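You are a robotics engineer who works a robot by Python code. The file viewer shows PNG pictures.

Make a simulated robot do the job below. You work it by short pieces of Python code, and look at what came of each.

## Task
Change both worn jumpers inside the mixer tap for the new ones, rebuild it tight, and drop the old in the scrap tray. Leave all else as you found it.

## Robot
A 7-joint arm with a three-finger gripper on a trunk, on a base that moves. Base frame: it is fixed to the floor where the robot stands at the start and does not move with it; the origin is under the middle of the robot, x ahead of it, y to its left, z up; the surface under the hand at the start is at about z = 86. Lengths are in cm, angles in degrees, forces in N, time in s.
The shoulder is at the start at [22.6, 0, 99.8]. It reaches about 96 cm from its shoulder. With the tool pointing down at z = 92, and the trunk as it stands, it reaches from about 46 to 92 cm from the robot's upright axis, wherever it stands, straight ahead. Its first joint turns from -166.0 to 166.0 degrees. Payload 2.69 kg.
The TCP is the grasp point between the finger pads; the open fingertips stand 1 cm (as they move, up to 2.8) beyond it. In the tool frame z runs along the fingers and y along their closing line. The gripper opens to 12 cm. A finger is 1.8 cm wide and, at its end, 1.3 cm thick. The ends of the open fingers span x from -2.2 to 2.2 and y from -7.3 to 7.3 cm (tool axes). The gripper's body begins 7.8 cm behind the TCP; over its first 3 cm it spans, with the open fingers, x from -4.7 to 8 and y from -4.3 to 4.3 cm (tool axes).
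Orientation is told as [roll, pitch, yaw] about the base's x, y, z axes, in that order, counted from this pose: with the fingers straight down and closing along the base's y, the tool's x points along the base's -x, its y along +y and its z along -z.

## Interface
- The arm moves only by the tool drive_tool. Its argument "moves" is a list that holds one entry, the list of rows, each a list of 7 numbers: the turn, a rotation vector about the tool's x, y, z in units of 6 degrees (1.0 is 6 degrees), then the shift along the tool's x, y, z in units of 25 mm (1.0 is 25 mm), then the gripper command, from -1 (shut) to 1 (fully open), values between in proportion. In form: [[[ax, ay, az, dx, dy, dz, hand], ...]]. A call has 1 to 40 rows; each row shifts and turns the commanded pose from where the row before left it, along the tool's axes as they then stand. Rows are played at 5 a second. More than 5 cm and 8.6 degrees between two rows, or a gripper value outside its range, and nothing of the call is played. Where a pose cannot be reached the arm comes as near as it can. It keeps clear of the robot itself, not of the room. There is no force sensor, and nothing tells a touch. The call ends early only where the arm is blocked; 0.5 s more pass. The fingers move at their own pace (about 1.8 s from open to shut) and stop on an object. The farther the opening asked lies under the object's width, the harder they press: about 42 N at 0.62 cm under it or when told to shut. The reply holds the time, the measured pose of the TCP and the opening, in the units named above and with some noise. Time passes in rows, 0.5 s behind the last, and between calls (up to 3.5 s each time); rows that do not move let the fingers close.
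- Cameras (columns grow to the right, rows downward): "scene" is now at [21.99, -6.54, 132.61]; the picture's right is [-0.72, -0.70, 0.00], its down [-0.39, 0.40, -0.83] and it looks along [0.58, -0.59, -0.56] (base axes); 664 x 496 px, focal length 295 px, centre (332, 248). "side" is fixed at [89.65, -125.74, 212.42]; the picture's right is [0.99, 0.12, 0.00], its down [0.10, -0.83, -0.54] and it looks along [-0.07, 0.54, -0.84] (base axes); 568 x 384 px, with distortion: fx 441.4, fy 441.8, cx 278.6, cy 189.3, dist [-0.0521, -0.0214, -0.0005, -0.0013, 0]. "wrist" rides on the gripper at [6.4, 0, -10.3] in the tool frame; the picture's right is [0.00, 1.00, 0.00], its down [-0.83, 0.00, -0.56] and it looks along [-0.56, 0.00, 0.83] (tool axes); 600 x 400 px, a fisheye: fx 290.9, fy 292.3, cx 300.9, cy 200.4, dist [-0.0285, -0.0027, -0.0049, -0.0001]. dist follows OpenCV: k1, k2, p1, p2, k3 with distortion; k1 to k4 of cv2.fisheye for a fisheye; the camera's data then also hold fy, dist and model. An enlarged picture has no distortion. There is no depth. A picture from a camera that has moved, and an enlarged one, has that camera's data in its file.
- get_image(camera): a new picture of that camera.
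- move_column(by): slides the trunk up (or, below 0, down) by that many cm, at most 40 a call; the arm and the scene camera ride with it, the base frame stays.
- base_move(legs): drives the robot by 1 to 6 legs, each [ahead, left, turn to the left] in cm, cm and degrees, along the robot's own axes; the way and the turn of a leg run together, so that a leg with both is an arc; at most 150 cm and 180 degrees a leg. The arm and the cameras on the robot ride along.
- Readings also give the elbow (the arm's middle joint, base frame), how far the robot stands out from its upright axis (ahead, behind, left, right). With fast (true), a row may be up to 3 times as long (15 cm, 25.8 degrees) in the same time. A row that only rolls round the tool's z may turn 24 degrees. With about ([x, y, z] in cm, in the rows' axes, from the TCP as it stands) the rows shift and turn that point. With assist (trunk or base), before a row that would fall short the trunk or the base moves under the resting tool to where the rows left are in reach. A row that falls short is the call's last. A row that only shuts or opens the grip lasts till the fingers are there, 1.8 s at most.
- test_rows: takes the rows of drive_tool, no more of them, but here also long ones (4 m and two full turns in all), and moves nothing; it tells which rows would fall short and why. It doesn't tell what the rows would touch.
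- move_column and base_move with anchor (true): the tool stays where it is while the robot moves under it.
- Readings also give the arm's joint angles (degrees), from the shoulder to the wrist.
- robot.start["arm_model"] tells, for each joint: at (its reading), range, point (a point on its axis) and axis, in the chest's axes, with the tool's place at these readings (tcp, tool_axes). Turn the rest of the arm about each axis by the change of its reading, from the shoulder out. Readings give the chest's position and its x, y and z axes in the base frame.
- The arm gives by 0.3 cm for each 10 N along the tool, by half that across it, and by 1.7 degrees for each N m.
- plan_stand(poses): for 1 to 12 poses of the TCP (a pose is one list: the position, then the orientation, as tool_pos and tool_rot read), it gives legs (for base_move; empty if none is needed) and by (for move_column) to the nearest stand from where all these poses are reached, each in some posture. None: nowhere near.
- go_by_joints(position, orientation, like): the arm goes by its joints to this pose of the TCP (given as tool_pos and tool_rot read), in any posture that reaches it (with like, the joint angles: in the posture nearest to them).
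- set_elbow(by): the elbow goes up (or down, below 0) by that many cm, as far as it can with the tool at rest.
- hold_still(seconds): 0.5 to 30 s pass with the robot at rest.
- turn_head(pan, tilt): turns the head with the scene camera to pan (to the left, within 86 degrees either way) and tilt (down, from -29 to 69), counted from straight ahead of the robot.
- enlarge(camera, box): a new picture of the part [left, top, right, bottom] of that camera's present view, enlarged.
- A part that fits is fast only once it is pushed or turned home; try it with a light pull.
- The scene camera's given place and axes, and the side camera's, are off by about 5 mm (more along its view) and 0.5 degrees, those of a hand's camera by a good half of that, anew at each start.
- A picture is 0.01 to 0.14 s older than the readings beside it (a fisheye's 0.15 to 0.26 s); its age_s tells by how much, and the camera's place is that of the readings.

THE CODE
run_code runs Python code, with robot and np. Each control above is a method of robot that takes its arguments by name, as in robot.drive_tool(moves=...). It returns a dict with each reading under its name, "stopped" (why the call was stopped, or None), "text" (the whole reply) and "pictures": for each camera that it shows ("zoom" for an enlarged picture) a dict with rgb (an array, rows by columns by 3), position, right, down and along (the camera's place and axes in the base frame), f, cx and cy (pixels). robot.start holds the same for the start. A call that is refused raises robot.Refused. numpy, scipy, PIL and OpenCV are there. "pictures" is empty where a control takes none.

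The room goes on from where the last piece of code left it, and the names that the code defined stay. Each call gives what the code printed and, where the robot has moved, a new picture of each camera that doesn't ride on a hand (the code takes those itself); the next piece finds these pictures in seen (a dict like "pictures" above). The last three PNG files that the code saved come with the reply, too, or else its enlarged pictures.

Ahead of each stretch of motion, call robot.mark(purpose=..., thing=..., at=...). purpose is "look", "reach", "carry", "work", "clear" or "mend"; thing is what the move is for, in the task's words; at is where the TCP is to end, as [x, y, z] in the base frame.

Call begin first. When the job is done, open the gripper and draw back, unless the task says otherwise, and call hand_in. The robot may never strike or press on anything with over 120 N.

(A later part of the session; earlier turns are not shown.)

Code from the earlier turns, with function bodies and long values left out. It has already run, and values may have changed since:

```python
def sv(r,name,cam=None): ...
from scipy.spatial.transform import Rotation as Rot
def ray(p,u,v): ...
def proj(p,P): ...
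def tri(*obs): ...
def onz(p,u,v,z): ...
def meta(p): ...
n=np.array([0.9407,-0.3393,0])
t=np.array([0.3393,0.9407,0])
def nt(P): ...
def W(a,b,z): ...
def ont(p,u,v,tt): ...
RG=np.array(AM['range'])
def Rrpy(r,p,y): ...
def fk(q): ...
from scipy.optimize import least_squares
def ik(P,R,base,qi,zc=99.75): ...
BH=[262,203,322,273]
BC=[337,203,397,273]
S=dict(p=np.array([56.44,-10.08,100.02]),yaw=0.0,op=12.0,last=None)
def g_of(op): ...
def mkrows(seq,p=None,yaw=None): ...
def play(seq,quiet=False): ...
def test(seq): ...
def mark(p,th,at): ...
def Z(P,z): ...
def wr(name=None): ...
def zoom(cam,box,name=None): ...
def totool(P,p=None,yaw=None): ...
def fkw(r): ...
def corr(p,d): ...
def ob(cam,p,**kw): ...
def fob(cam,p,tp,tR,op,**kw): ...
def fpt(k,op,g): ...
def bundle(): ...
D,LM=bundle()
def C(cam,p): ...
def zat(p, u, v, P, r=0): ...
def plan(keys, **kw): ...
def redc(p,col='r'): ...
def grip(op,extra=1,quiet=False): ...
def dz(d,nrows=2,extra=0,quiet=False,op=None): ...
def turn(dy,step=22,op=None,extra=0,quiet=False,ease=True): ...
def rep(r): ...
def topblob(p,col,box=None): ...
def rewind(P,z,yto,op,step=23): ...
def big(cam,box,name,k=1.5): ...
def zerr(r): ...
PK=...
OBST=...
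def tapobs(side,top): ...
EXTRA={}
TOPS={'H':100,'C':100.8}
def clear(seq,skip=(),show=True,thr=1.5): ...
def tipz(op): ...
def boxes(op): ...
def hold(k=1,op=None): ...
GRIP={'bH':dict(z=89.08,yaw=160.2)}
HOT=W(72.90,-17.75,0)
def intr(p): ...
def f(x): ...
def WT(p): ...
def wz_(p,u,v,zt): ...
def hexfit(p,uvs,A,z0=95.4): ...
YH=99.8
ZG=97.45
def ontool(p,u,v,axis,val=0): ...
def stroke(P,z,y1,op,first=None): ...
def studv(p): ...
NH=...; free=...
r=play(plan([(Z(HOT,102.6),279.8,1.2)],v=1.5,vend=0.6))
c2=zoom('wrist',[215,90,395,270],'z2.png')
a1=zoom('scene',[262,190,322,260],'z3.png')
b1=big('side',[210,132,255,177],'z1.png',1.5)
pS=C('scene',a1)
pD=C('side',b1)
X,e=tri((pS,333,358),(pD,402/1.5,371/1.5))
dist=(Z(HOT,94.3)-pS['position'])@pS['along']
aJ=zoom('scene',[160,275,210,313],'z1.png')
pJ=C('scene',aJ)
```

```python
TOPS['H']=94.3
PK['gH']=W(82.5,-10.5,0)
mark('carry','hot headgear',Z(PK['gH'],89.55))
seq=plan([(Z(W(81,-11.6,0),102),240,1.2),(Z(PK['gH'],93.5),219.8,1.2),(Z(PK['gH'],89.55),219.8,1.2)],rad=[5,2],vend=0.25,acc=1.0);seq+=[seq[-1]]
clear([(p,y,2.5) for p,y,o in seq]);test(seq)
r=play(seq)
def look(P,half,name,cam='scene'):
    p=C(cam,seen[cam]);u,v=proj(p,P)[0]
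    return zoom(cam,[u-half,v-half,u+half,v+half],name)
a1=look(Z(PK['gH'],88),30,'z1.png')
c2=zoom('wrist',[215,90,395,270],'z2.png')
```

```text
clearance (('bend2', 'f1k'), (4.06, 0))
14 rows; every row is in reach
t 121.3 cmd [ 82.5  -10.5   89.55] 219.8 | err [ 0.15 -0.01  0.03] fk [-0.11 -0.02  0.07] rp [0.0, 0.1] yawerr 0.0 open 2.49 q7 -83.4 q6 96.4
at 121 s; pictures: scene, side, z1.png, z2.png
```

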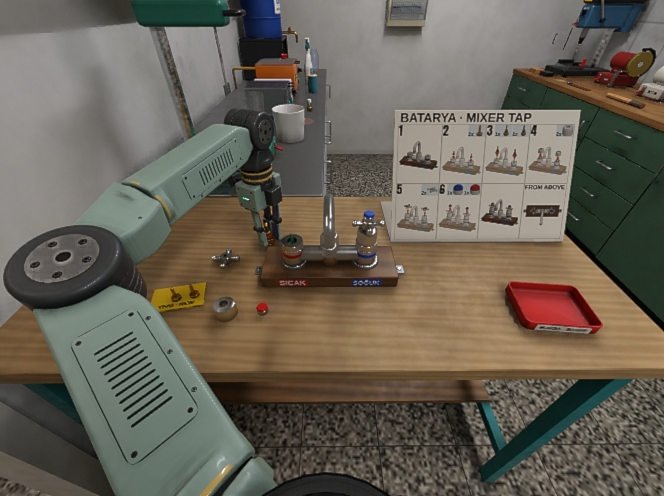

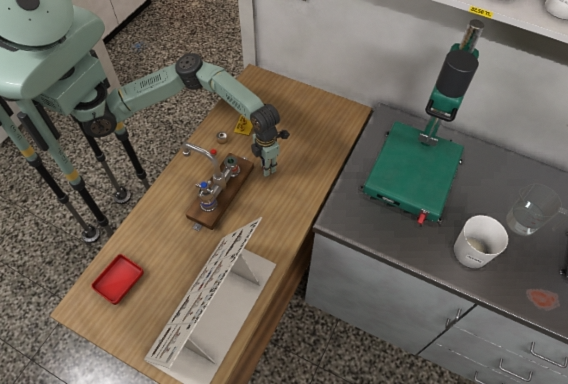

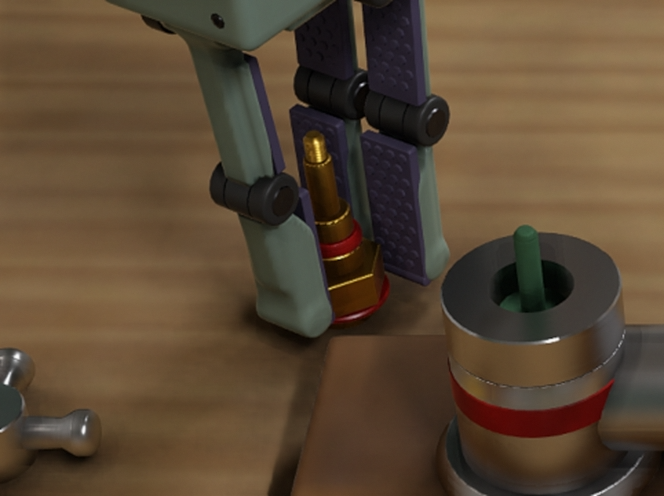

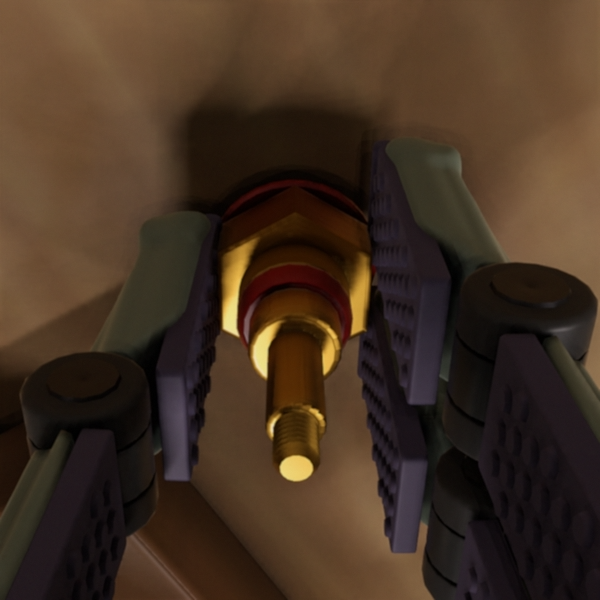

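```python
r=dz(-0.15,1,1)
print(zerr(r))
GRIP['gH']=dict(z=S['p'][2]+max(zerr(r),0),yaw=219.8,ztap=ZG)
assert zerr(r)>0.06
mark('clear','hot headgear',Z(PK['gH'],96))
r=play([(Z(PK['gH'],GRIP['gH']['z']),219.8,2.5+0*1),(Z(PK['gH'],GRIP['gH']['z']),219.8,4.0)][1:],quiet=True)
EXTRA['gH']=(Z(PK['gH'],86),Z(PK['gH'],91.9),0.45)
YJ=160.2;XO=0.65
def jt(A,z,yaw=YJ): return Z(A,z)-Rrpy(0,0,yaw)@np.array([XO,0,0])
mark('reach','worn jumper, hot side',jt(HOT,97.35))
seq=plan([(Z(PK['gH'],96.5),219.8,4.0),(Z(W(78,-14,0),100.5),190,2.2),(jt(HOT,100.6),YJ,2.2),(jt(HOT,97.35),YJ,2.2)],rad=[1.2,3,1.5],vend=0.35);seq+=[seq[-1]]
clear(seq,skip=('Hbody',))
r=play(seq)
a1=zoom('scene',[262,205,332,265],'z1.png')
c2=zoom('wrist',[245,100,365,220],'z2.png')
```

```text
t 121.8 cmd [ 82.5 -10.5  89.4] 219.8 | err [ 0.14 -0.    0.18] fk [-0.09 -0.07  0.14] rp [0.1, 0.1] yawerr 0.0 open 2.49 q7 -83.4 q6 96.3 
0.1590863812946708
clearance (('gH', 'f2'), (1.53, 2))
t 125.8 cmd [ 72.25 -17.75  97.35] 160.2 | err [ 0.1  -0.06 -0.09] fk [ 0.05  0.02 -0.11] rp [-0.1, 0.2] yawerr 0.1 open 2.2 q7 -41.7 q6 102.5
at 126 s; pictures: scene, side, z1.png, z2.png
```

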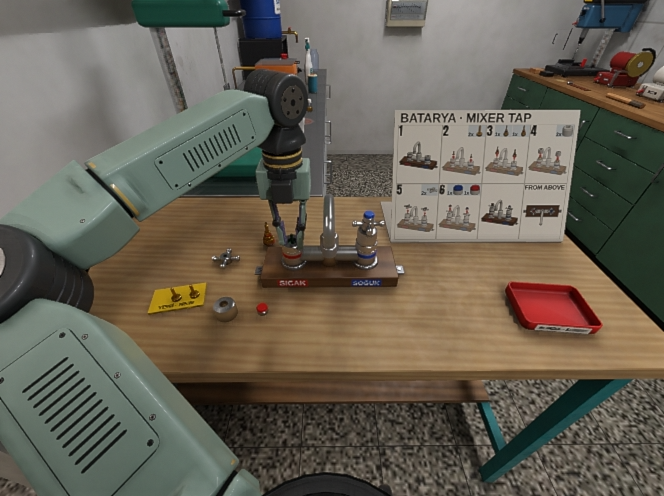

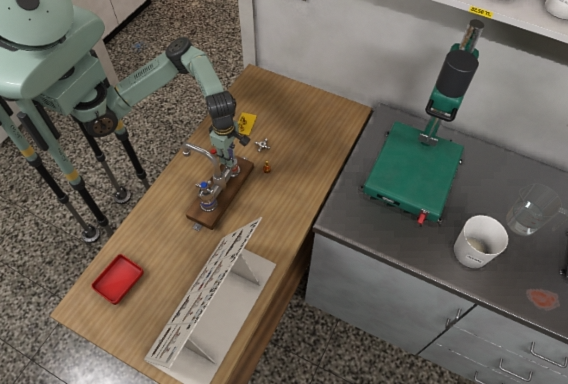

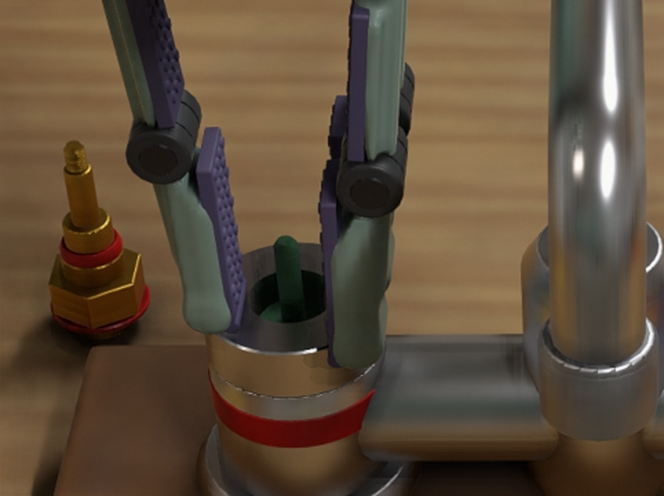

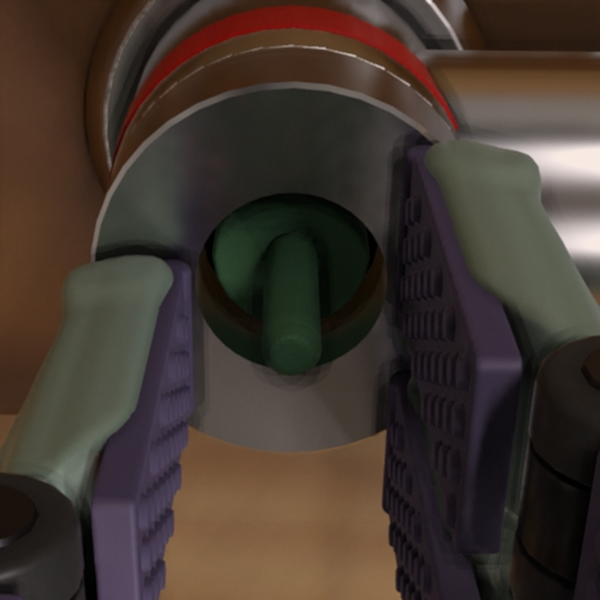

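```python
def circ(p,pts,zt):
    Q=[]
    for u,v in pts:
        o,d=ray(WT(p),u,v);Q.append((o+d*(zt-o[2])/d[2])[:2])
    Q=np.array(Q);A=np.c_[2*Q,np.ones(len(Q))];s=np.linalg.lstsq(A,(Q**2).sum(1),rcond=None)[0]
    return s[:2].round(2),round(float(np.sqrt(s[2]+s[0]**2+s[1]**2)),3)
for zt in (2.95,3.1):
    print(zt,'bore',circ(c2,[(291,193),(198,278),(385,278),(330,361),(255,362)],zt),'outer',circ(c2,[(295,83),(290,451),(93,255),(150,140),(440,138),(200,436)],zt),'stem top',wz_(c2,294,352,zt-1.65))
```

```text
2.95 bore (array([ 0.6 , -0.03]), 1.024) outer (array([ 0.61, -0.01]), 2.17) stem top [ 0.64 -0.01  1.3 ]
3.1 bore (array([ 0.53, -0.03]), 1.035) outer (array([ 0.54, -0.01]), 2.194) stem top [ 0.56 -0.01  1.45]
at 126 s; pictures: none, as the robot has not moved
```

```python
mark('work','worn jumper, hot side',jt(HOT,100.5))
P=jt(HOT-0.06*n,97.35)
r=play([(P,YJ,0.25)]*3)
c2=zoom('wrist',[245,100,365,220],'z2.png')
assert 0.35<r['opening']<0.8
r=play(plan([(Z(P,100.5),YJ,0.25)],v=1.5,vend=0.6,acc=0.7)+[(Z(P,100.5),YJ,0.25)])
a1=zoom('scene',[262,205,332,265],'z1.png')
c3=zoom('wrist',[245,100,365,220],'z3.png')
```

```text
t 127.2 cmd [ 72.19 -17.75  97.35] 160.2 | err [-0.04 -0.05 -0.03] fk [ 0.05  0.01 -0.09] rp [-0.1, 0.2] yawerr 0.1 open 0.59 q7 -41.8 q6 102.5 
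t 128.4 cmd [ 72.19 -17.75 100.5 ] 160.2 | err [-0.02  0.11  0.01] fk [-0.01 -0.02 -0.09] rp [-0.1, 0.2] yawerr 0.1 open 0.59 q7 -40.8 q6 105.0
at 128 s; pictures: scene, side, z2.png, z1.png, z3.png
```

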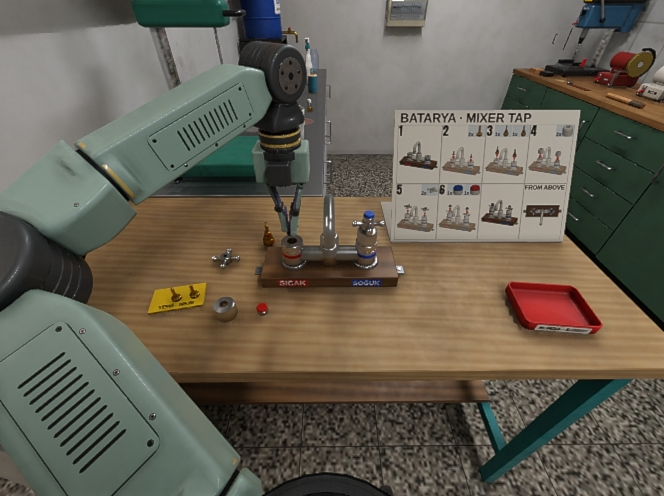

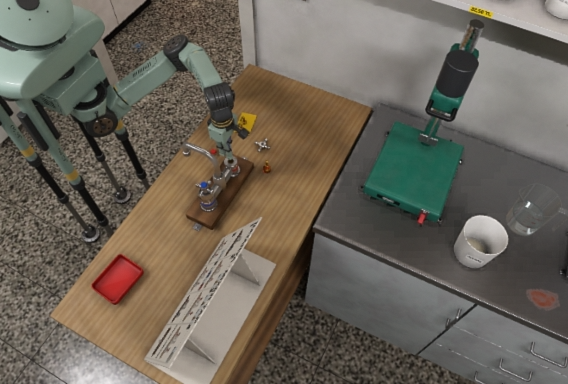

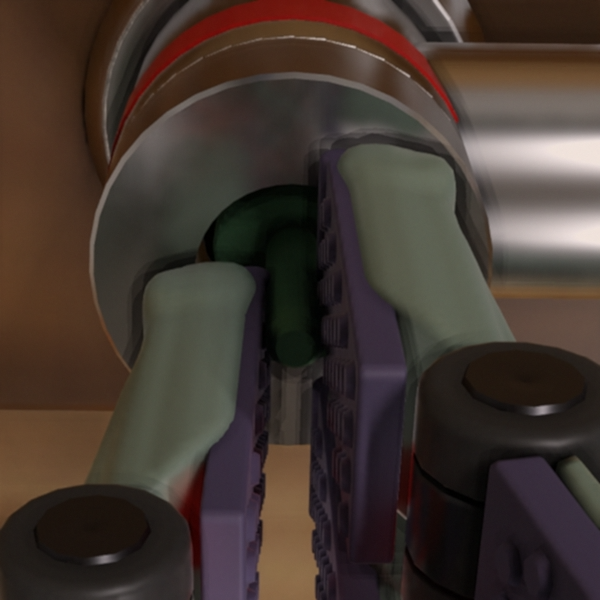

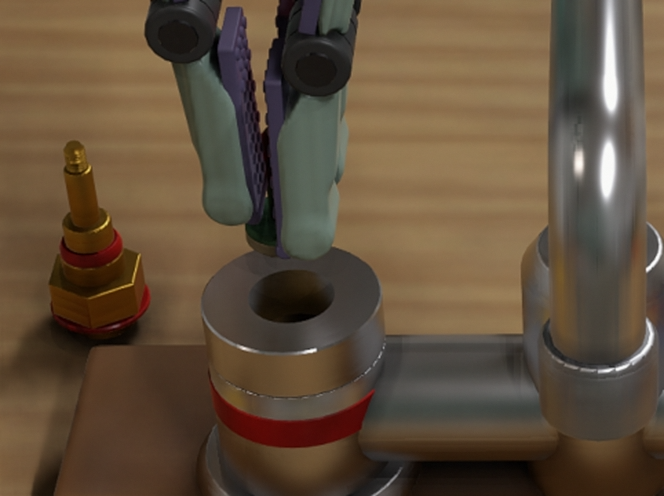

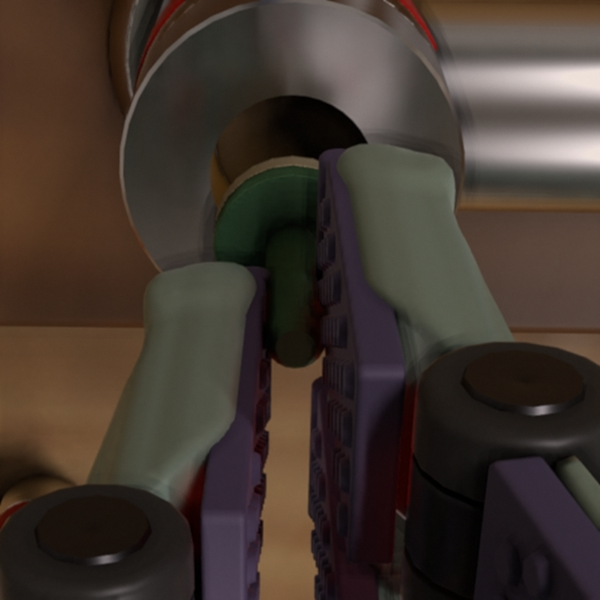

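```python
oldref=c3;boreH=c2
PK['oH']=W(68.8,-5.2,0)
mark('carry','worn jumper, hot side',jt(PK['oH'],90.25))
seq=plan([(jt(W(69.8,-8,0),99.8),YJ,0.25),(jt(PK['oH'],94),YJ,0.25),(jt(PK['oH'],90.25),YJ,0.25)],rad=[4,2],vend=0.25,acc=1.0);seq+=[seq[-1]]
clear([(p,y,0.6) for p,y,o in seq])
r=play(seq)
c3=zoom('wrist',[245,100,365,220],'z3.png')
print(zerr(r))
assert zerr(r)>-0.02
mark('clear','worn jumper, hot side',jt(PK['oH'],93))
r=play(hold(1,1.9),quiet=True)
J2=Z(LM['J2'],0);J1=Z(LM['J1'],0)
mark('reach','new jumper',jt(J2,90.7))
seq=plan([(jt(PK['oH'],94.2),YJ,1.9),(jt(J2,94.2),YJ,1.9),(jt(J2,90.7),YJ,1.9)],rad=[1.6,1.6],vend=0.35);seq+=[seq[-1]]
r=play(seq)
a1=look(Z(J2,88)-2.5*t,35,'z1.png')
c2=zoom('wrist',[245,100,365,220],'z2.png')
```

```text
clearance (('Hbody', 'f2'), (2.72, 1))
t 130.8 cmd [68.15 -5.2  90.25] 160.2 | err [-0.03 -0.09 -0.08] fk [-0.13 -0.09  0.02] rp [0.0, -0.1] yawerr 0.2 open 0.59 q7 -28.0 q6 97.4 
-0.02825944713691797
Traceback (most recent call last):
  File "code52", line 9, in <module>
    assert zerr(r)>-0.02
           ^^^^^^^^^^^^^
AssertionError
at 131 s; pictures: scene, side, z3.png
```

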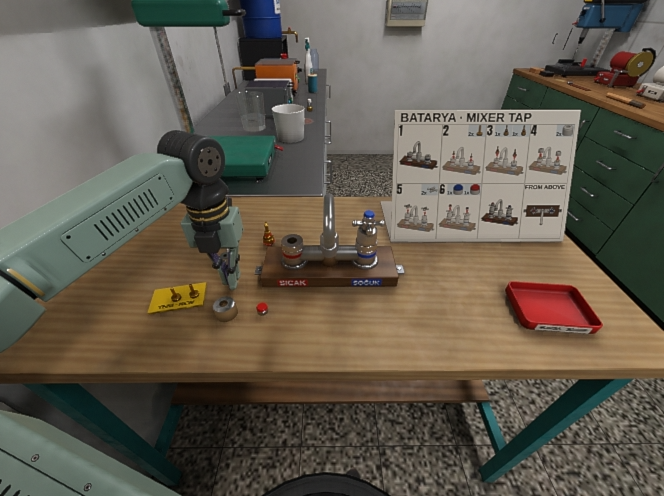

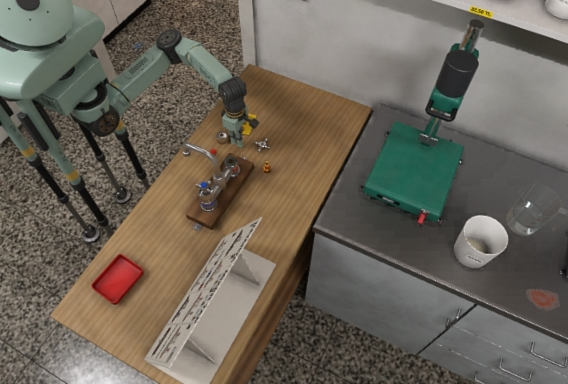

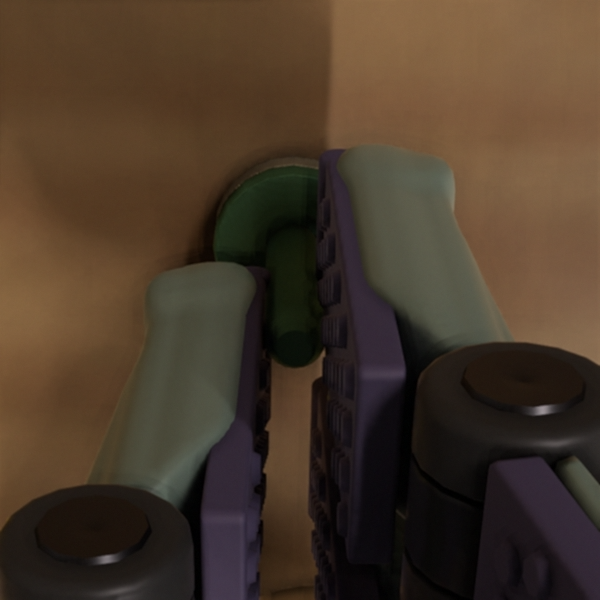

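```python
r=dz(-0.15,1,1);print(zerr(r))
GRIP['oH']=dict(z=S['p'][2]+max(zerr(r),0),yaw=YJ)
mark('clear','worn jumper, hot side',jt(PK['oH'],93))
r=play(hold(1,1.9),quiet=True)
J2=Z(LM['J2'],0);J1=Z(LM['J1'],0)
mark('reach','new jumper',jt(J2,90.7))
seq=plan([(jt(PK['oH'],94.2),YJ,1.9),(jt(J2,94.2),YJ,1.9),(jt(J2,90.7),YJ,1.9)],rad=[1.6,1.6],vend=0.35);seq+=[seq[-1]]
r=play(seq)
a1=look(Z(J2,88)-2.5*t,35,'z1.png')
c2=zoom('wrist',[245,100,365,220],'z2.png')
```

```text
t 131.3 cmd [68.15 -5.2  90.1 ] 160.2 | err [-0.08 -0.18  0.19] fk [-0.08 -0.09  0.14] rp [0.0, -0.1] yawerr 0.2 open 0.59 q7 -28.0 q6 97.3 
0.16466384125169498
t 133.9 cmd [64.94  1.66 90.7 ] 160.2 | err [-0.05 -0.1   0.05] fk [-0.1  -0.07  0.03] rp [0.0, -0.1] yawerr 0.2 open 1.85 q7 -18.7 q6 99.1
at 134 s; pictures: scene, side, z1.png, z2.png
```

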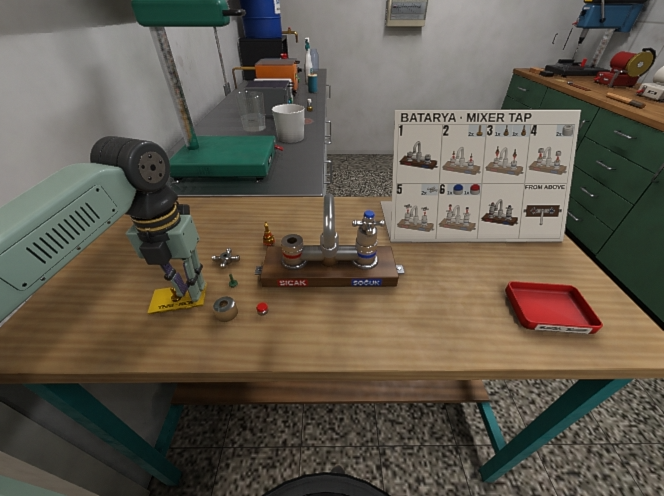

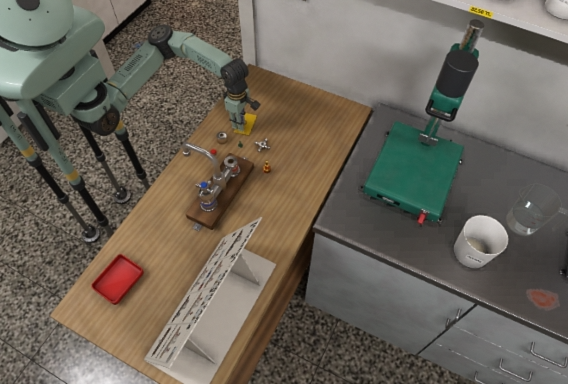

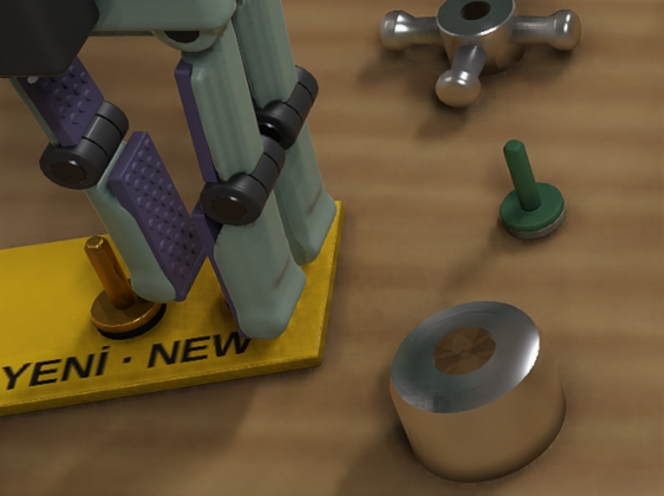

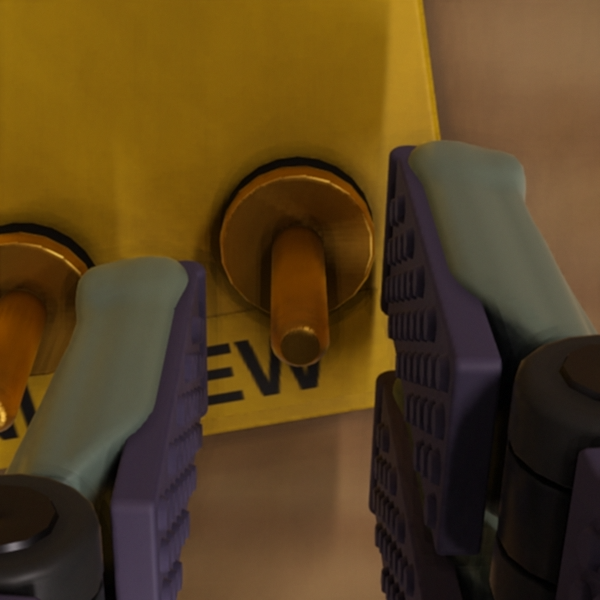

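```python
EXTRA['oH']=(Z(PK['oH'],86),Z(PK['oH'],88.7),0.35)
P=S['p']-0.04*t
mark('reach','new jumper',P)
r=play([(P,YJ,0.25)]*3)
assert 0.35<r['opening']<0.8
PH=jt(HOT-0.06*n,99.25)
mark('carry','new jumper',Z(PH,97.35))
seq=plan([(Z(P,95.5),YJ,0.25),(jt(W(69.5,-8,0),101),YJ,0.25),(Z(PH,101.2),YJ,0.25),(PH,YJ,0.25)],rad=[2,4,1.3],vend=0.3,acc=1.0);seq+=[seq[-1]]
clear([(p,y,0.6) for p,y,o in seq])
r=play(seq)
a1=zoom('scene',[262,205,332,265],'z1.png')
c2=zoom('wrist',[245,100,365,220],'z2.png')
```

```text
t 135.0 cmd [64.94  1.62 90.7 ] 160.2 | err [-0.07 -0.13 -0.03] fk [-0.08 -0.13  0.01] rp [0.0, 0.0] yawerr 0.2 open 0.6 q7 -18.8 q6 99.0 
clearance (('Hbody', 'f2'), (1.6, 11))
t 137.9 cmd [ 72.19 -17.75  99.25] 160.2 | err [ 0.01 -0.24 -0.1 ] fk [ 0.04 -0.07 -0.  ] rp [0.0, -0.1] yawerr 0.2 open 0.6 q7 -39.5 q6 100.3
at 138 s; pictures: scene, side, z1.png, z2.png
```

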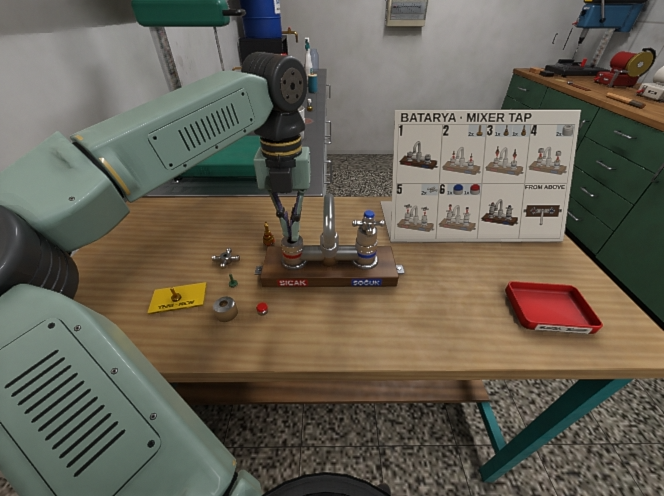

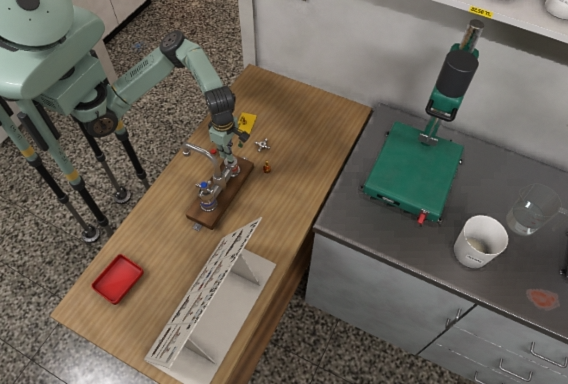

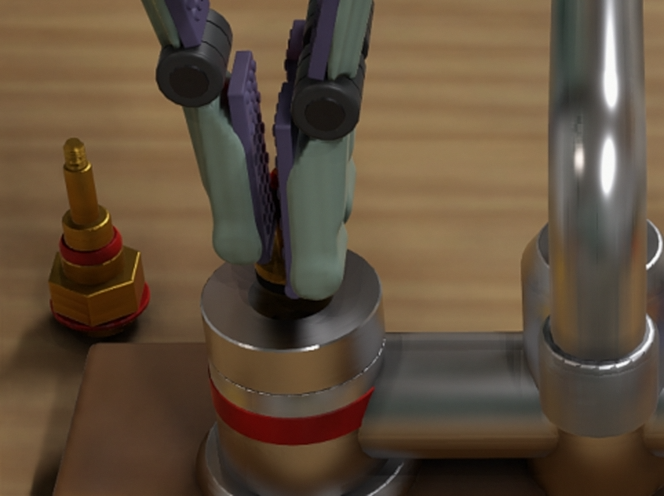

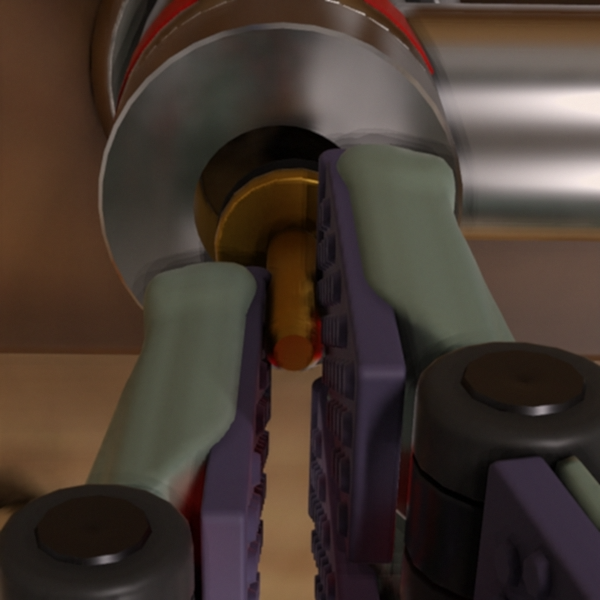

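```python
zt=99.2-94.27
print('outer',circ(c2,[(283,23),(99,200),(463,200),(150,76),(410,72),(130,297)],zt))
print('bore',circ(c2,[(283,125),(195,205),(222,148),(335,142)],zt))
print('disc',circ(c2,[(293,169),(215,245),(240,188),(319,172)],4.0),'stem top',wz_(c2,292,351,1.38))
print('old: outer',circ(boreH,[(292,73),(90,255),(492,255),(150,124),(430,120),(290,443)],97.3-94.27))
print('old at 100.5: outer',circ(oldref,[(291,0),(121,170),(464,170),(160,57),(425,60),(155,265)],100.45-94.27))
```

```text
outer (array([ 0.65, -0.15]), 2.191)
bore (array([ 0.64, -0.13]), 1.047)
disc (array([ 0.61, -0.  ]), 0.901) stem top [ 0.61 -0.03  1.38]
old: outer (array([ 0.7 , -0.03]), 2.169)
old at 100.5: outer (array([ 0.61, -0.01]), 2.189)
at 138 s; pictures: none, as the robot has not moved
```

```python
PH=S['p']+0.03*n+0.13*t
mark('carry','new jumper',Z(PH,97.2))
r=play([(Z(PH,z),YJ,0.25) for z in (99.1,98.85,98.55,98.2,98.2)])
c2=zoom('wrist',[245,100,365,220],'z2.png')
assert zerr(r)<0.2
r=play([(Z(PH,z),YJ,0.25) for z in (97.8,97.45,97.15,97.15)])
c3=zoom('wrist',[245,100,365,220],'z3.png')
a1=zoom('scene',[262,205,332,265],'z1.png')
```

```text
t 139.0 cmd [ 72.22 -17.62  98.2 ] 160.2 | err [ 0.01 -0.08 -0.13] fk [ 0.02 -0.03 -0.02] rp [0.0, -0.1] yawerr 0.2 open 0.6 q7 -39.6 q6 99.5 
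t 139.8 cmd [ 72.22 -17.62  97.15] 160.2 | err [ 0.06 -0.16  0.15] fk [ 0.09 -0.07  0.18] rp [0.0, 0.0] yawerr 0.2 open 0.6 q7 -39.9 q6 98.6
at 140 s; pictures: scene, side, z2.png, z3.png, z1.png
```

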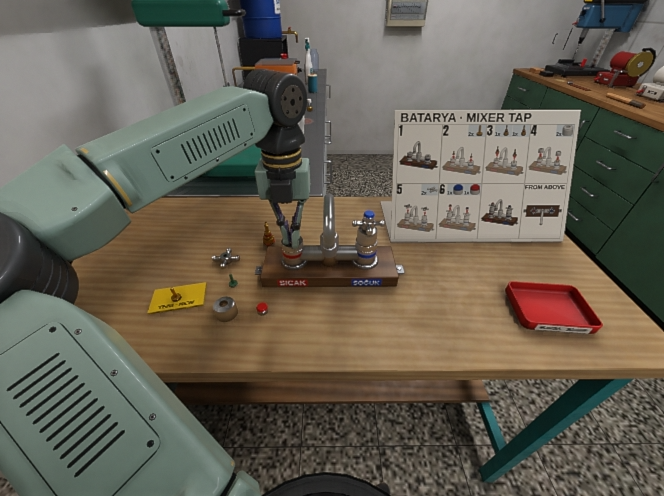

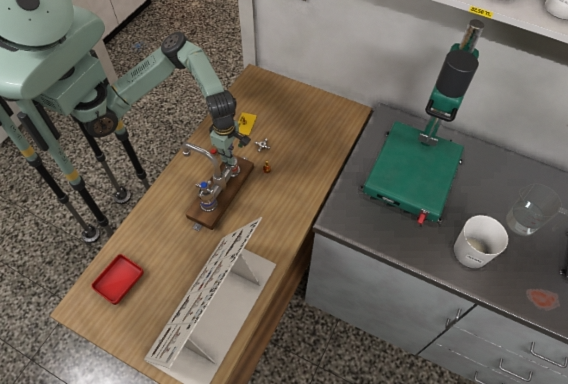

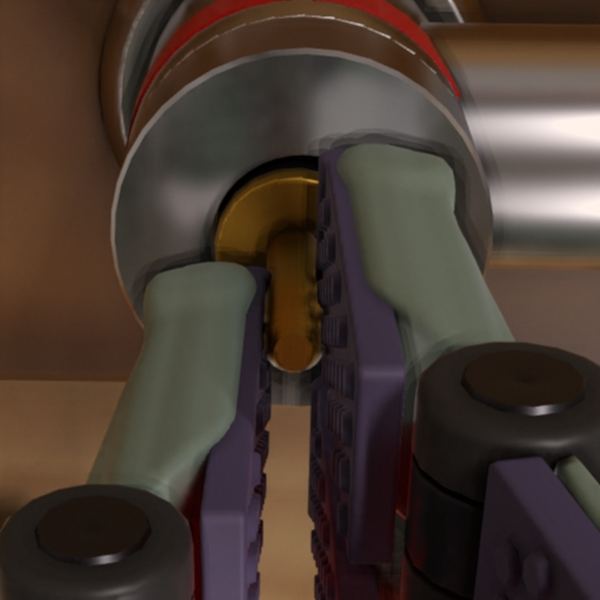

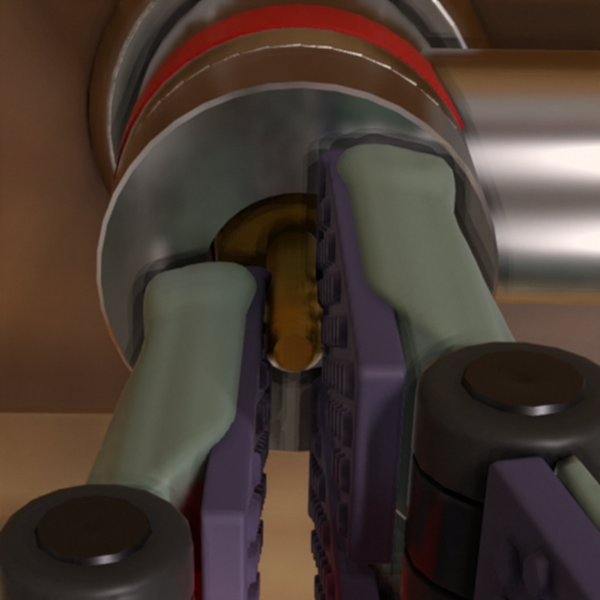

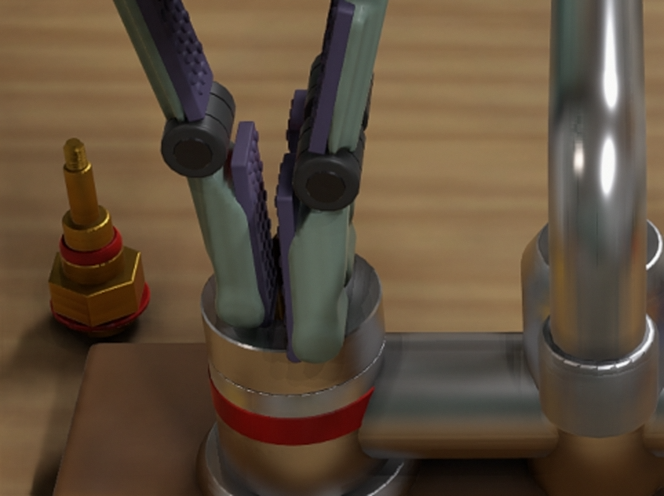

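```python
mark('clear','new jumper',Z(PH,101))
r=play([(Z(PH,97.3),YJ,2.0)],quiet=True)
COLD=W(72.83,-32.62,0);TOPS['H']=96
YC0=-50.0
mark('reach','blue button',Z(COLD,102.45))
seq=plan([(Z(PH,102),YJ,2.0),(Z(PH-1.0*t,110.8),105,3.4),(Z(COLD+1.0*t,110.8),5,3.4),(Z(COLD,105),YC0,3.4),(Z(COLD,102.45),YC0,3.4)],rad=[2,3,3,1.2],vend=0.35);seq+=[seq[-1]]
clear(seq,skip=('Hbody','Hsp','Csp'));test(seq)
```

```text
clearance [(('Ch2', 'f2'), (0.63, 30)), (('Ch2', 'f1'), (0.64, 31)), (('Ch1', 'f2'), (0.69, 31)), (('Ch1', 'f1'), (1.0, 30))]
32 rows; every row is in reach
at 140 s; pictures: scene, side
```

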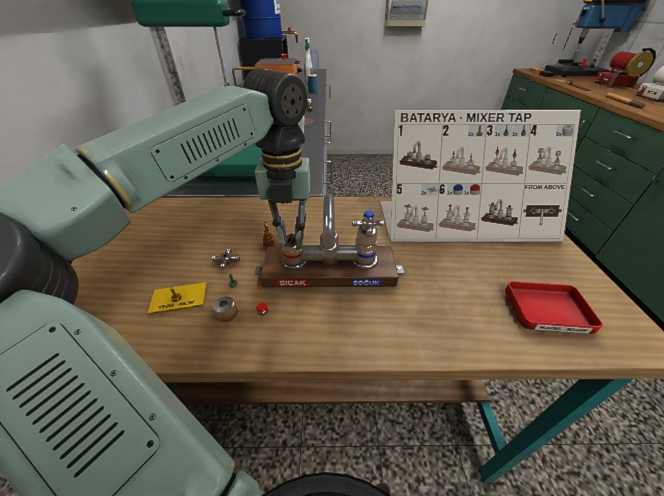

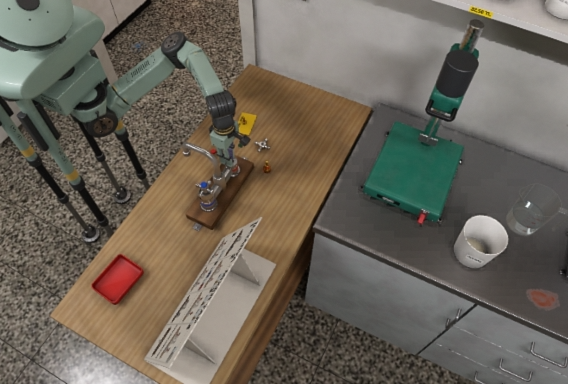

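```python
print(clear(seq,skip=('H','C')))
r=play(seq)
a1=zoom('scene',[255,200,405,275],'z1.png')
c2=zoom('wrist',[215,90,395,270],'z2.png')
hj=zoom('scene',BH,'z3.png')
```

```text
clearance (('bend2', 'f2'), (1.53, 13))
1.53
t 147.1 cmd [ 72.83 -32.62 102.45] -50.0 | err [ 0.06 -0.11 -0.09] fk [ 0.07 -0.07 -0.07] rp [0.0, 0.0] yawerr 0.3 open 3.4 q7 151.2 q6 110.9
at 147 s; pictures: scene, side, z1.png, z2.png, z3.png
```

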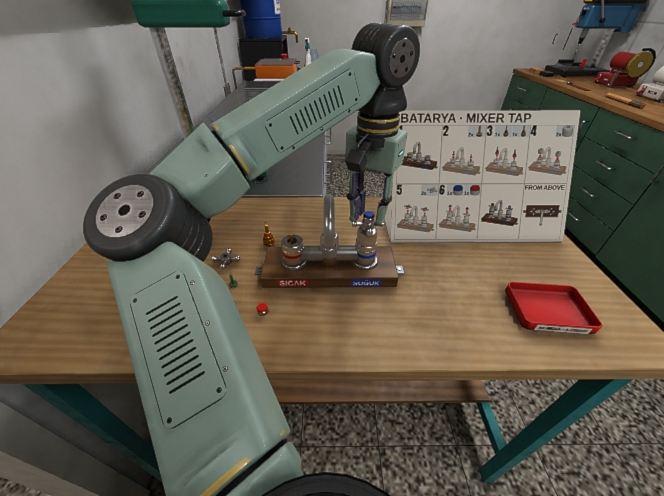

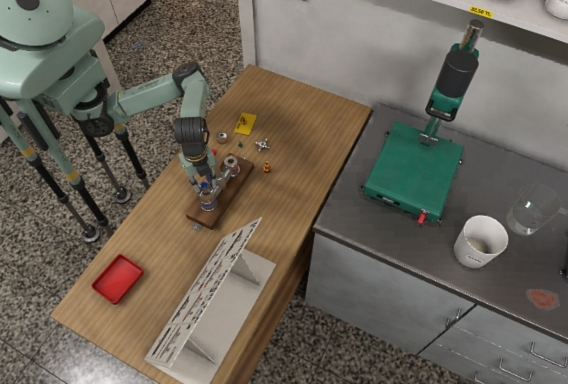

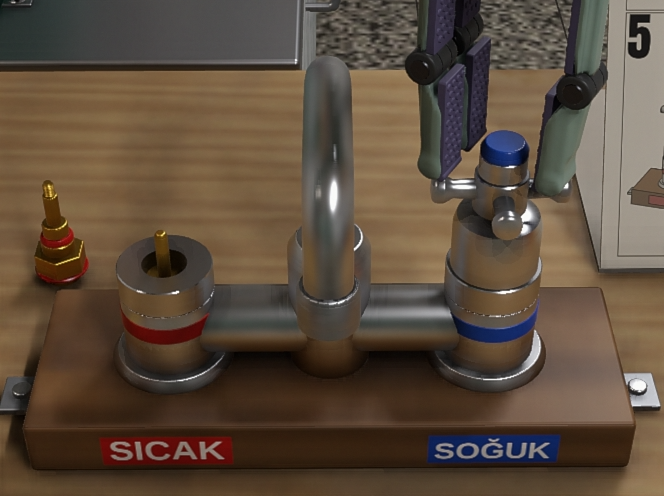

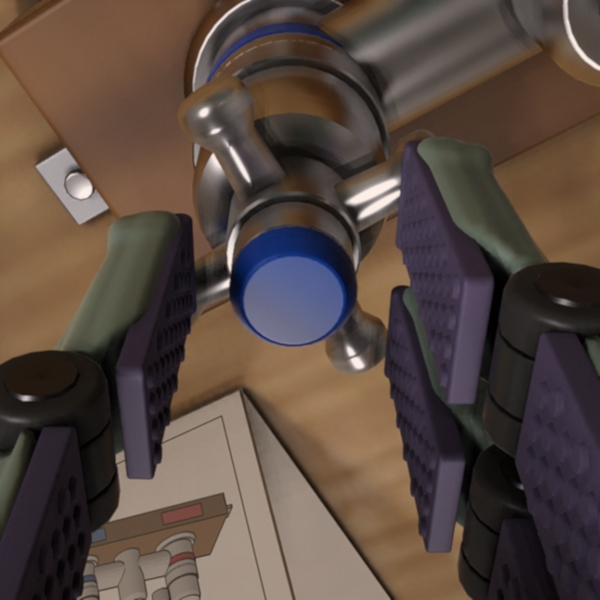

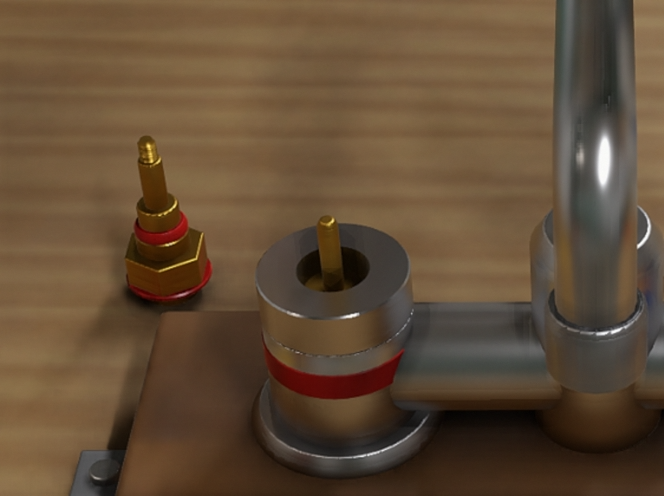

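```python
COLD=W(72.82,-32.68,0)
mark('work','blue button',Z(COLD,103.3))
free=False;tot=0
for i in range(6):
    zg=102.45+0.09*i
    if i: r=play(rewind(COLD,zg,-61,3.4)+[(Z(COLD,zg),-61,1.0)],quiet=True)
    else: r=play([(Z(COLD,zg),YC0,1.0)],quiet=True)
    tot+=265-S['yaw']
    r=play(stroke(COLD,zg+(0.25 if i<3 else 0.48),265,1.0))
    if i==0: a1=zoom('scene',BC,'z1.png')
    if i>=3 and zerr(r)>-0.17: free=True;break
print(free,tot)
c2=zoom('wrist',[215,90,395,270],'z2.png')
a1=zoom('scene',BC,'z3.png')
```

```text
t 151.7 cmd [ 72.82 -32.68 102.7 ] 265.0 | err [-0.04 -0.12 -0.27] fk [ 0.09 -0.01 -0.22] rp [-0.2, 0.1] yawerr 0.5 open 1.97 q7 -159.3 q6 101.3 
t 160.0 cmd [ 72.82 -32.68 102.79] 265.0 | err [-0.01 -0.02 -0.25] fk [ 0.09 -0.11 -0.19] rp [-0.4, -0.2] yawerr 0.5 open 1.98 q7 -158.0 q6 99.4 
t 168.2 cmd [ 72.82 -32.68 102.88] 265.0 | err [ 0.14 -0.15 -0.11] fk [ 0.2  -0.06 -0.15] rp [-0.1, 0.1] yawerr 0.5 open 1.96 q7 -159.0 q6 101.2 
t 176.4 cmd [ 72.82 -32.68 103.2 ] 265.0 | err [ 0.16 -0.16 -0.38] fk [ 0.23 -0.03 -0.4 ] rp [0.0, 0.0] yawerr 0.4 open 1.96 q7 -159.5 q6 101.8 
t 184.9 cmd [ 72.82 -32.68 103.29] 265.0 | err [-0.   -0.   -0.03] fk [ 0.1  -0.1  -0.01] rp [0.1, -0.1] yawerr 0.5 open 1.96 q7 -158.2 q6 100.3 
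True 1619.0
at 185 s; pictures: scene, side, z1.png, z2.png, z3.png
```

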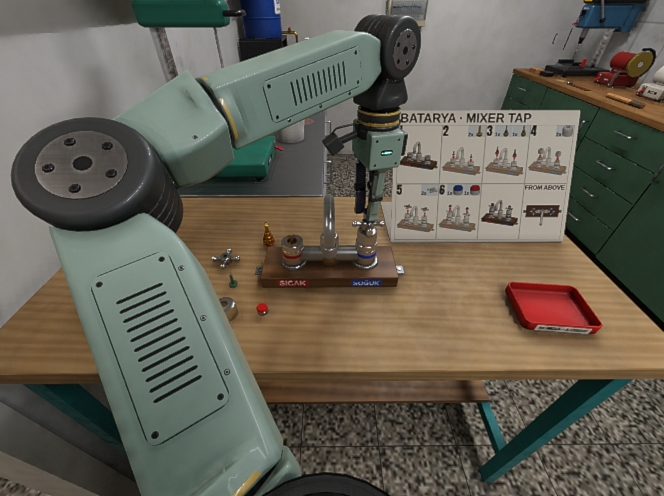

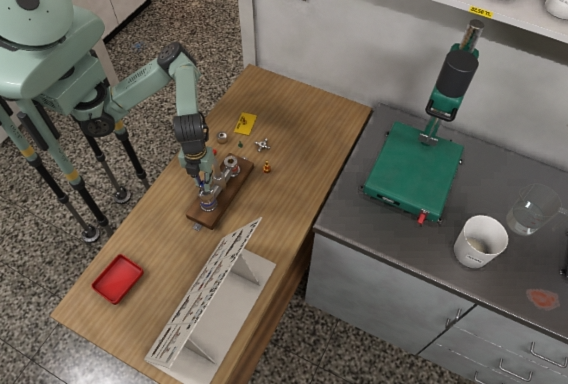

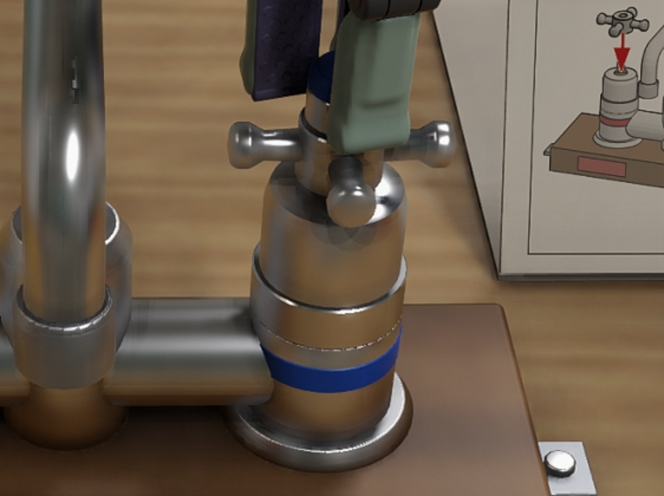

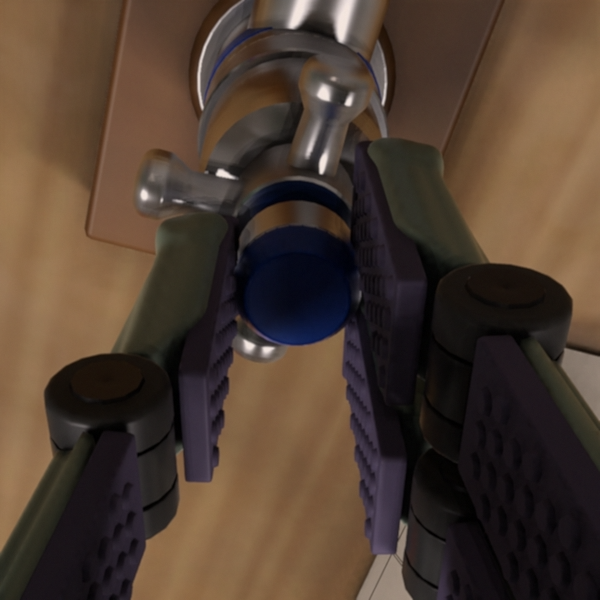

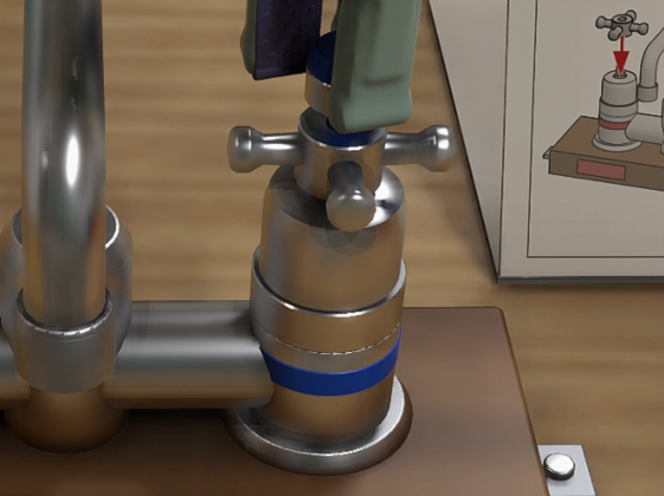

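```python
print(r['elbow'],nt(r['elbow']),r['joint angles'],r['trunk travel left (down, up)'],r['chest position'])
BASE=(-6.43,-24.59,-19.7)
def armpts(q,zc):
    Rb=Rot.from_euler('z',BASE[2],degrees=True).as_matrix();c=np.array([5.15,-28.61,zc])
    pts=fk(q)[2];return Rb@pts[1]+c,Rb@pts[3]+c,Rb@pts[5]+c
def segd(a,b,obs):
    A=np.linspace(a,b,40);return min(np.linalg.norm(A[:,None]-np.linspace(p,q,10)[None],axis=2).min()-rr for p,q,rr in obs.values())
def ik2(P,yaw,qi,zel=None,zc=99.8):
    Rb=Rot.from_euler('z',BASE[2],degrees=True).as_matrix();c=np.array([5.15,-28.61,zc])
    Pl=Rb.T@(np.array(P)-c);Rl=Rb.T@Rrpy(0,0,yaw)
    def f(q):
        p,rr,pts=fk(q)
        e=[] if zel is None else [(pts[3][2]+zc-zel)*0.05]
        return np.r_[p-Pl,Rot.from_matrix(rr@Rl.T).as_rotvec()*30,(q-qi)[:6]*0.002,e]
    return least_squares(f,np.clip(qi,RG[:,0]+.1,RG[:,1]-.1),bounds=(RG[:,0],RG[:,1])).x
qn=np.array(r['joint angles']);qn[6]=-60
for nm,P in dict(a=W(62,-36,90.3),b=W(61.8,-42,89),c=W(61.5,-48.7,89),d=W(75.5,-48.5,88.7),e=W(82,-33,89.5),f=W(68,-54,89.5),g=W(56.5,-36,89),h=W(56.5,-43,89),i=W(56.5,-50,89),j=W(56.5,-29,89),tray=W(62,-66,93),cold=Z(COLD,97.3)).items():
    out=[]
    for zel in (None,106,112,118):
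        q=ik2(P,160,qn,zel);sh,el,wrc=armpts(q,99.8);out.append((nt(el).round(0).tolist(),round(segd(el,wrc,OBST),1)))
    print(nm,nt(P),out)
print('hot parks seen elbows: see pictures')
```

```text
[44.25, -23.08, 118.76] [ 49.46  -6.7  118.76] [-43.4, 120.4, 77.9, 90.2, 59.0, 100.3, -158.2] [-57.4, 3.9] [5.27, -28.71, 99.74]
a [ 62.  -36.   90.3] [([49.0, -2.0, 114.0], np.float64(9.0)), ([52.0, -2.0, 106.0], np.float64(6.8)), ([50.0, -2.0, 112.0], np.float64(8.6)), ([47.0, -3.0, 118.0], np.float64(10.2))]
b [ 61.8 -42.   89. ] [([53.0, -7.0, 113.0], np.float64(8.7)), ([55.0, -7.0, 106.0], np.float64(5.4)), ([53.0, -7.0, 112.0], np.float64(8.0)), ([51.0, -8.0, 118.0], np.float64(10.7))]
c [ 61.5 -48.7  89. ] [([56.0, -13.0, 113.0], np.float64(8.7)), ([58.0, -13.0, 106.0], np.float64(4.0)), ([56.0, -13.0, 112.0], np.float64(7.8)), ([54.0, -14.0, 118.0], np.float64(11.7))]
d [ 75.5 -48.5  88.7] [([58.0, -17.0, 111.0], np.float64(5.1)), ([59.0, -17.0, 106.0], np.float64(1.3)), ([58.0, -17.0, 112.0], np.float64(5.7)), ([55.0, -19.0, 118.0], np.float64(10.2))]
e [ 82.  -33.   89.5] [([55.0, -9.0, 111.0], np.float64(6.1)), ([56.0, -9.0, 106.0], np.float64(4.3)), ([55.0, -9.0, 112.0], np.float64(6.4)), ([53.0, -12.0, 118.0], np.float64(8.4))]
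f [ 68.  -54.   89.5] [([58.0, -19.0, 112.0], np.float64(7.0)), ([60.0, -19.0, 106.0], np.float64(2.2)), ([58.0, -19.0, 112.0], np.float64(6.8)), ([56.0, -20.0, 118.0], np.float64(11.8))]
g [ 56.5 -36.   89. ] [([48.0, -1.0, 113.0], np.float64(10.6)), ([51.0, -1.0, 106.0], np.float64(8.7)), ([48.0, -1.0, 112.0], np.float64(10.4)), ([46.0, -2.0, 118.0], np.float64(11.9))]
h [ 56.5 -43.   89. ] [([53.0, -7.0, 114.0], np.float64(10.6)), ([55.0, -7.0, 106.0], np.float64(6.9)), ([53.0, -7.0, 112.0], np.float64(9.8)), ([51.0, -8.0, 118.0], np.float64(12.7))]
i [ 56.5 -50.   89. ] [([56.0, -14.0, 114.0], np.float64(10.1)), ([59.0, -14.0, 106.0], np.float64(4.6)), ([57.0, -14.0, 112.0], np.float64(8.8)), ([54.0, -14.0, 118.0], np.float64(13.0))]
j [ 56.5 -29.   89. ] [([42.0, 4.0, 112.0], np.float64(9.7)), ([44.0, 4.0, 106.0], np.float64(9.3)), ([42.0, 4.0, 112.0], np.float64(9.7)), ([39.0, 2.0, 118.0], np.float64(9.8))]
tray [ 62. -66.  93.] [([58.0, -30.0, 113.0], np.float64(10.2)), ([60.0, -31.0, 106.0], np.float64(5.9)), ([58.0, -30.0, 112.0], np.float64(9.1)), ([55.0, -30.0, 118.0], np.float64(14.8))]
cold [ 72.82 -32.68  97.3 ] [([50.0, -5.0, 116.0], np.float64(12.9)), ([54.0, -5.0, 106.0], np.float64(9.0)), ([52.0, -5.0, 112.0], np.float64(11.4)), ([49.0, -6.0, 118.0], np.float64(13.5))]
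hot parks seen elbows: see pictures
at 185 s; pictures: none, as the robot has not moved
```

```python
PK.update(bC=W(63,-34.7,0),hC=W(56.8,-33.7,0),sC=W(56.8,-42.5,0),gC=W(63,-40.7,0),oC=W(61,-48,0))
def armclear(r):
    sh,el,wrc=armpts(np.array(r['joint angles']),r['chest position'][2])
    print('elbow',nt(el).round(1),'forearm axis to spout',round(segd(el,wrc,OBST),1),'elbow to spout',round(segd(el,el,OBST),1),'upper',round(segd(sh,el,OBST),1))
def boxes(op):
    h=op/2;tz=tipz(op)
    return {'body':([-3.1,-4.3,-14],[3.1,4.3,-7.8]),'blk':([-4.7,-2.3,-14],[-3,2.3,-8]),'cam':([4.6,-1.7,-15],[9,1.7,-9.8]),'wrist':([-4.2,-4.2,-28],[4.2,4.2,-14]),
     'f2':([-2.2,h,-2],[2.2,h+1.3,tz]),'f2k':([-2.3,h,-8],[2.3,max(h+1.8,3.6),tz-3.8]),'f1':([-.9,-h-1.3,-2],[.9,-h,tz]),'f1k':([-1,-max(h+1.8,3.6),-8],[1,-h,tz-3.8])}
TOPS['C']=100
mark('carry','blue button',Z(PK['bC'],88.95))
seq=plan([(Z(COLD,105.8),255,1.0),(Z(W(64.5,-35.5,0),104.5),130,1.0),(Z(PK['bC'],93),70.2,1.0),(Z(PK['bC'],88.95),70.2,1.0)],rad=[1.5,5,2],vend=0.3);seq+=[seq[-1]]
clear([(p,y,2.0) for p,y,o in seq],skip=('Csp',),thr=2.5);test(seq)
```

```text
clearance [(('Ch1', 'f2'), (1.73, 0)), (('Ch1', 'f1'), (1.73, 0)), (('Ch2', 'f2'), (1.77, 0)), (('Ch2', 'f1'), (1.84, 0))]
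30 rows; every row is in reach
at 185 s; pictures: scene, side
```

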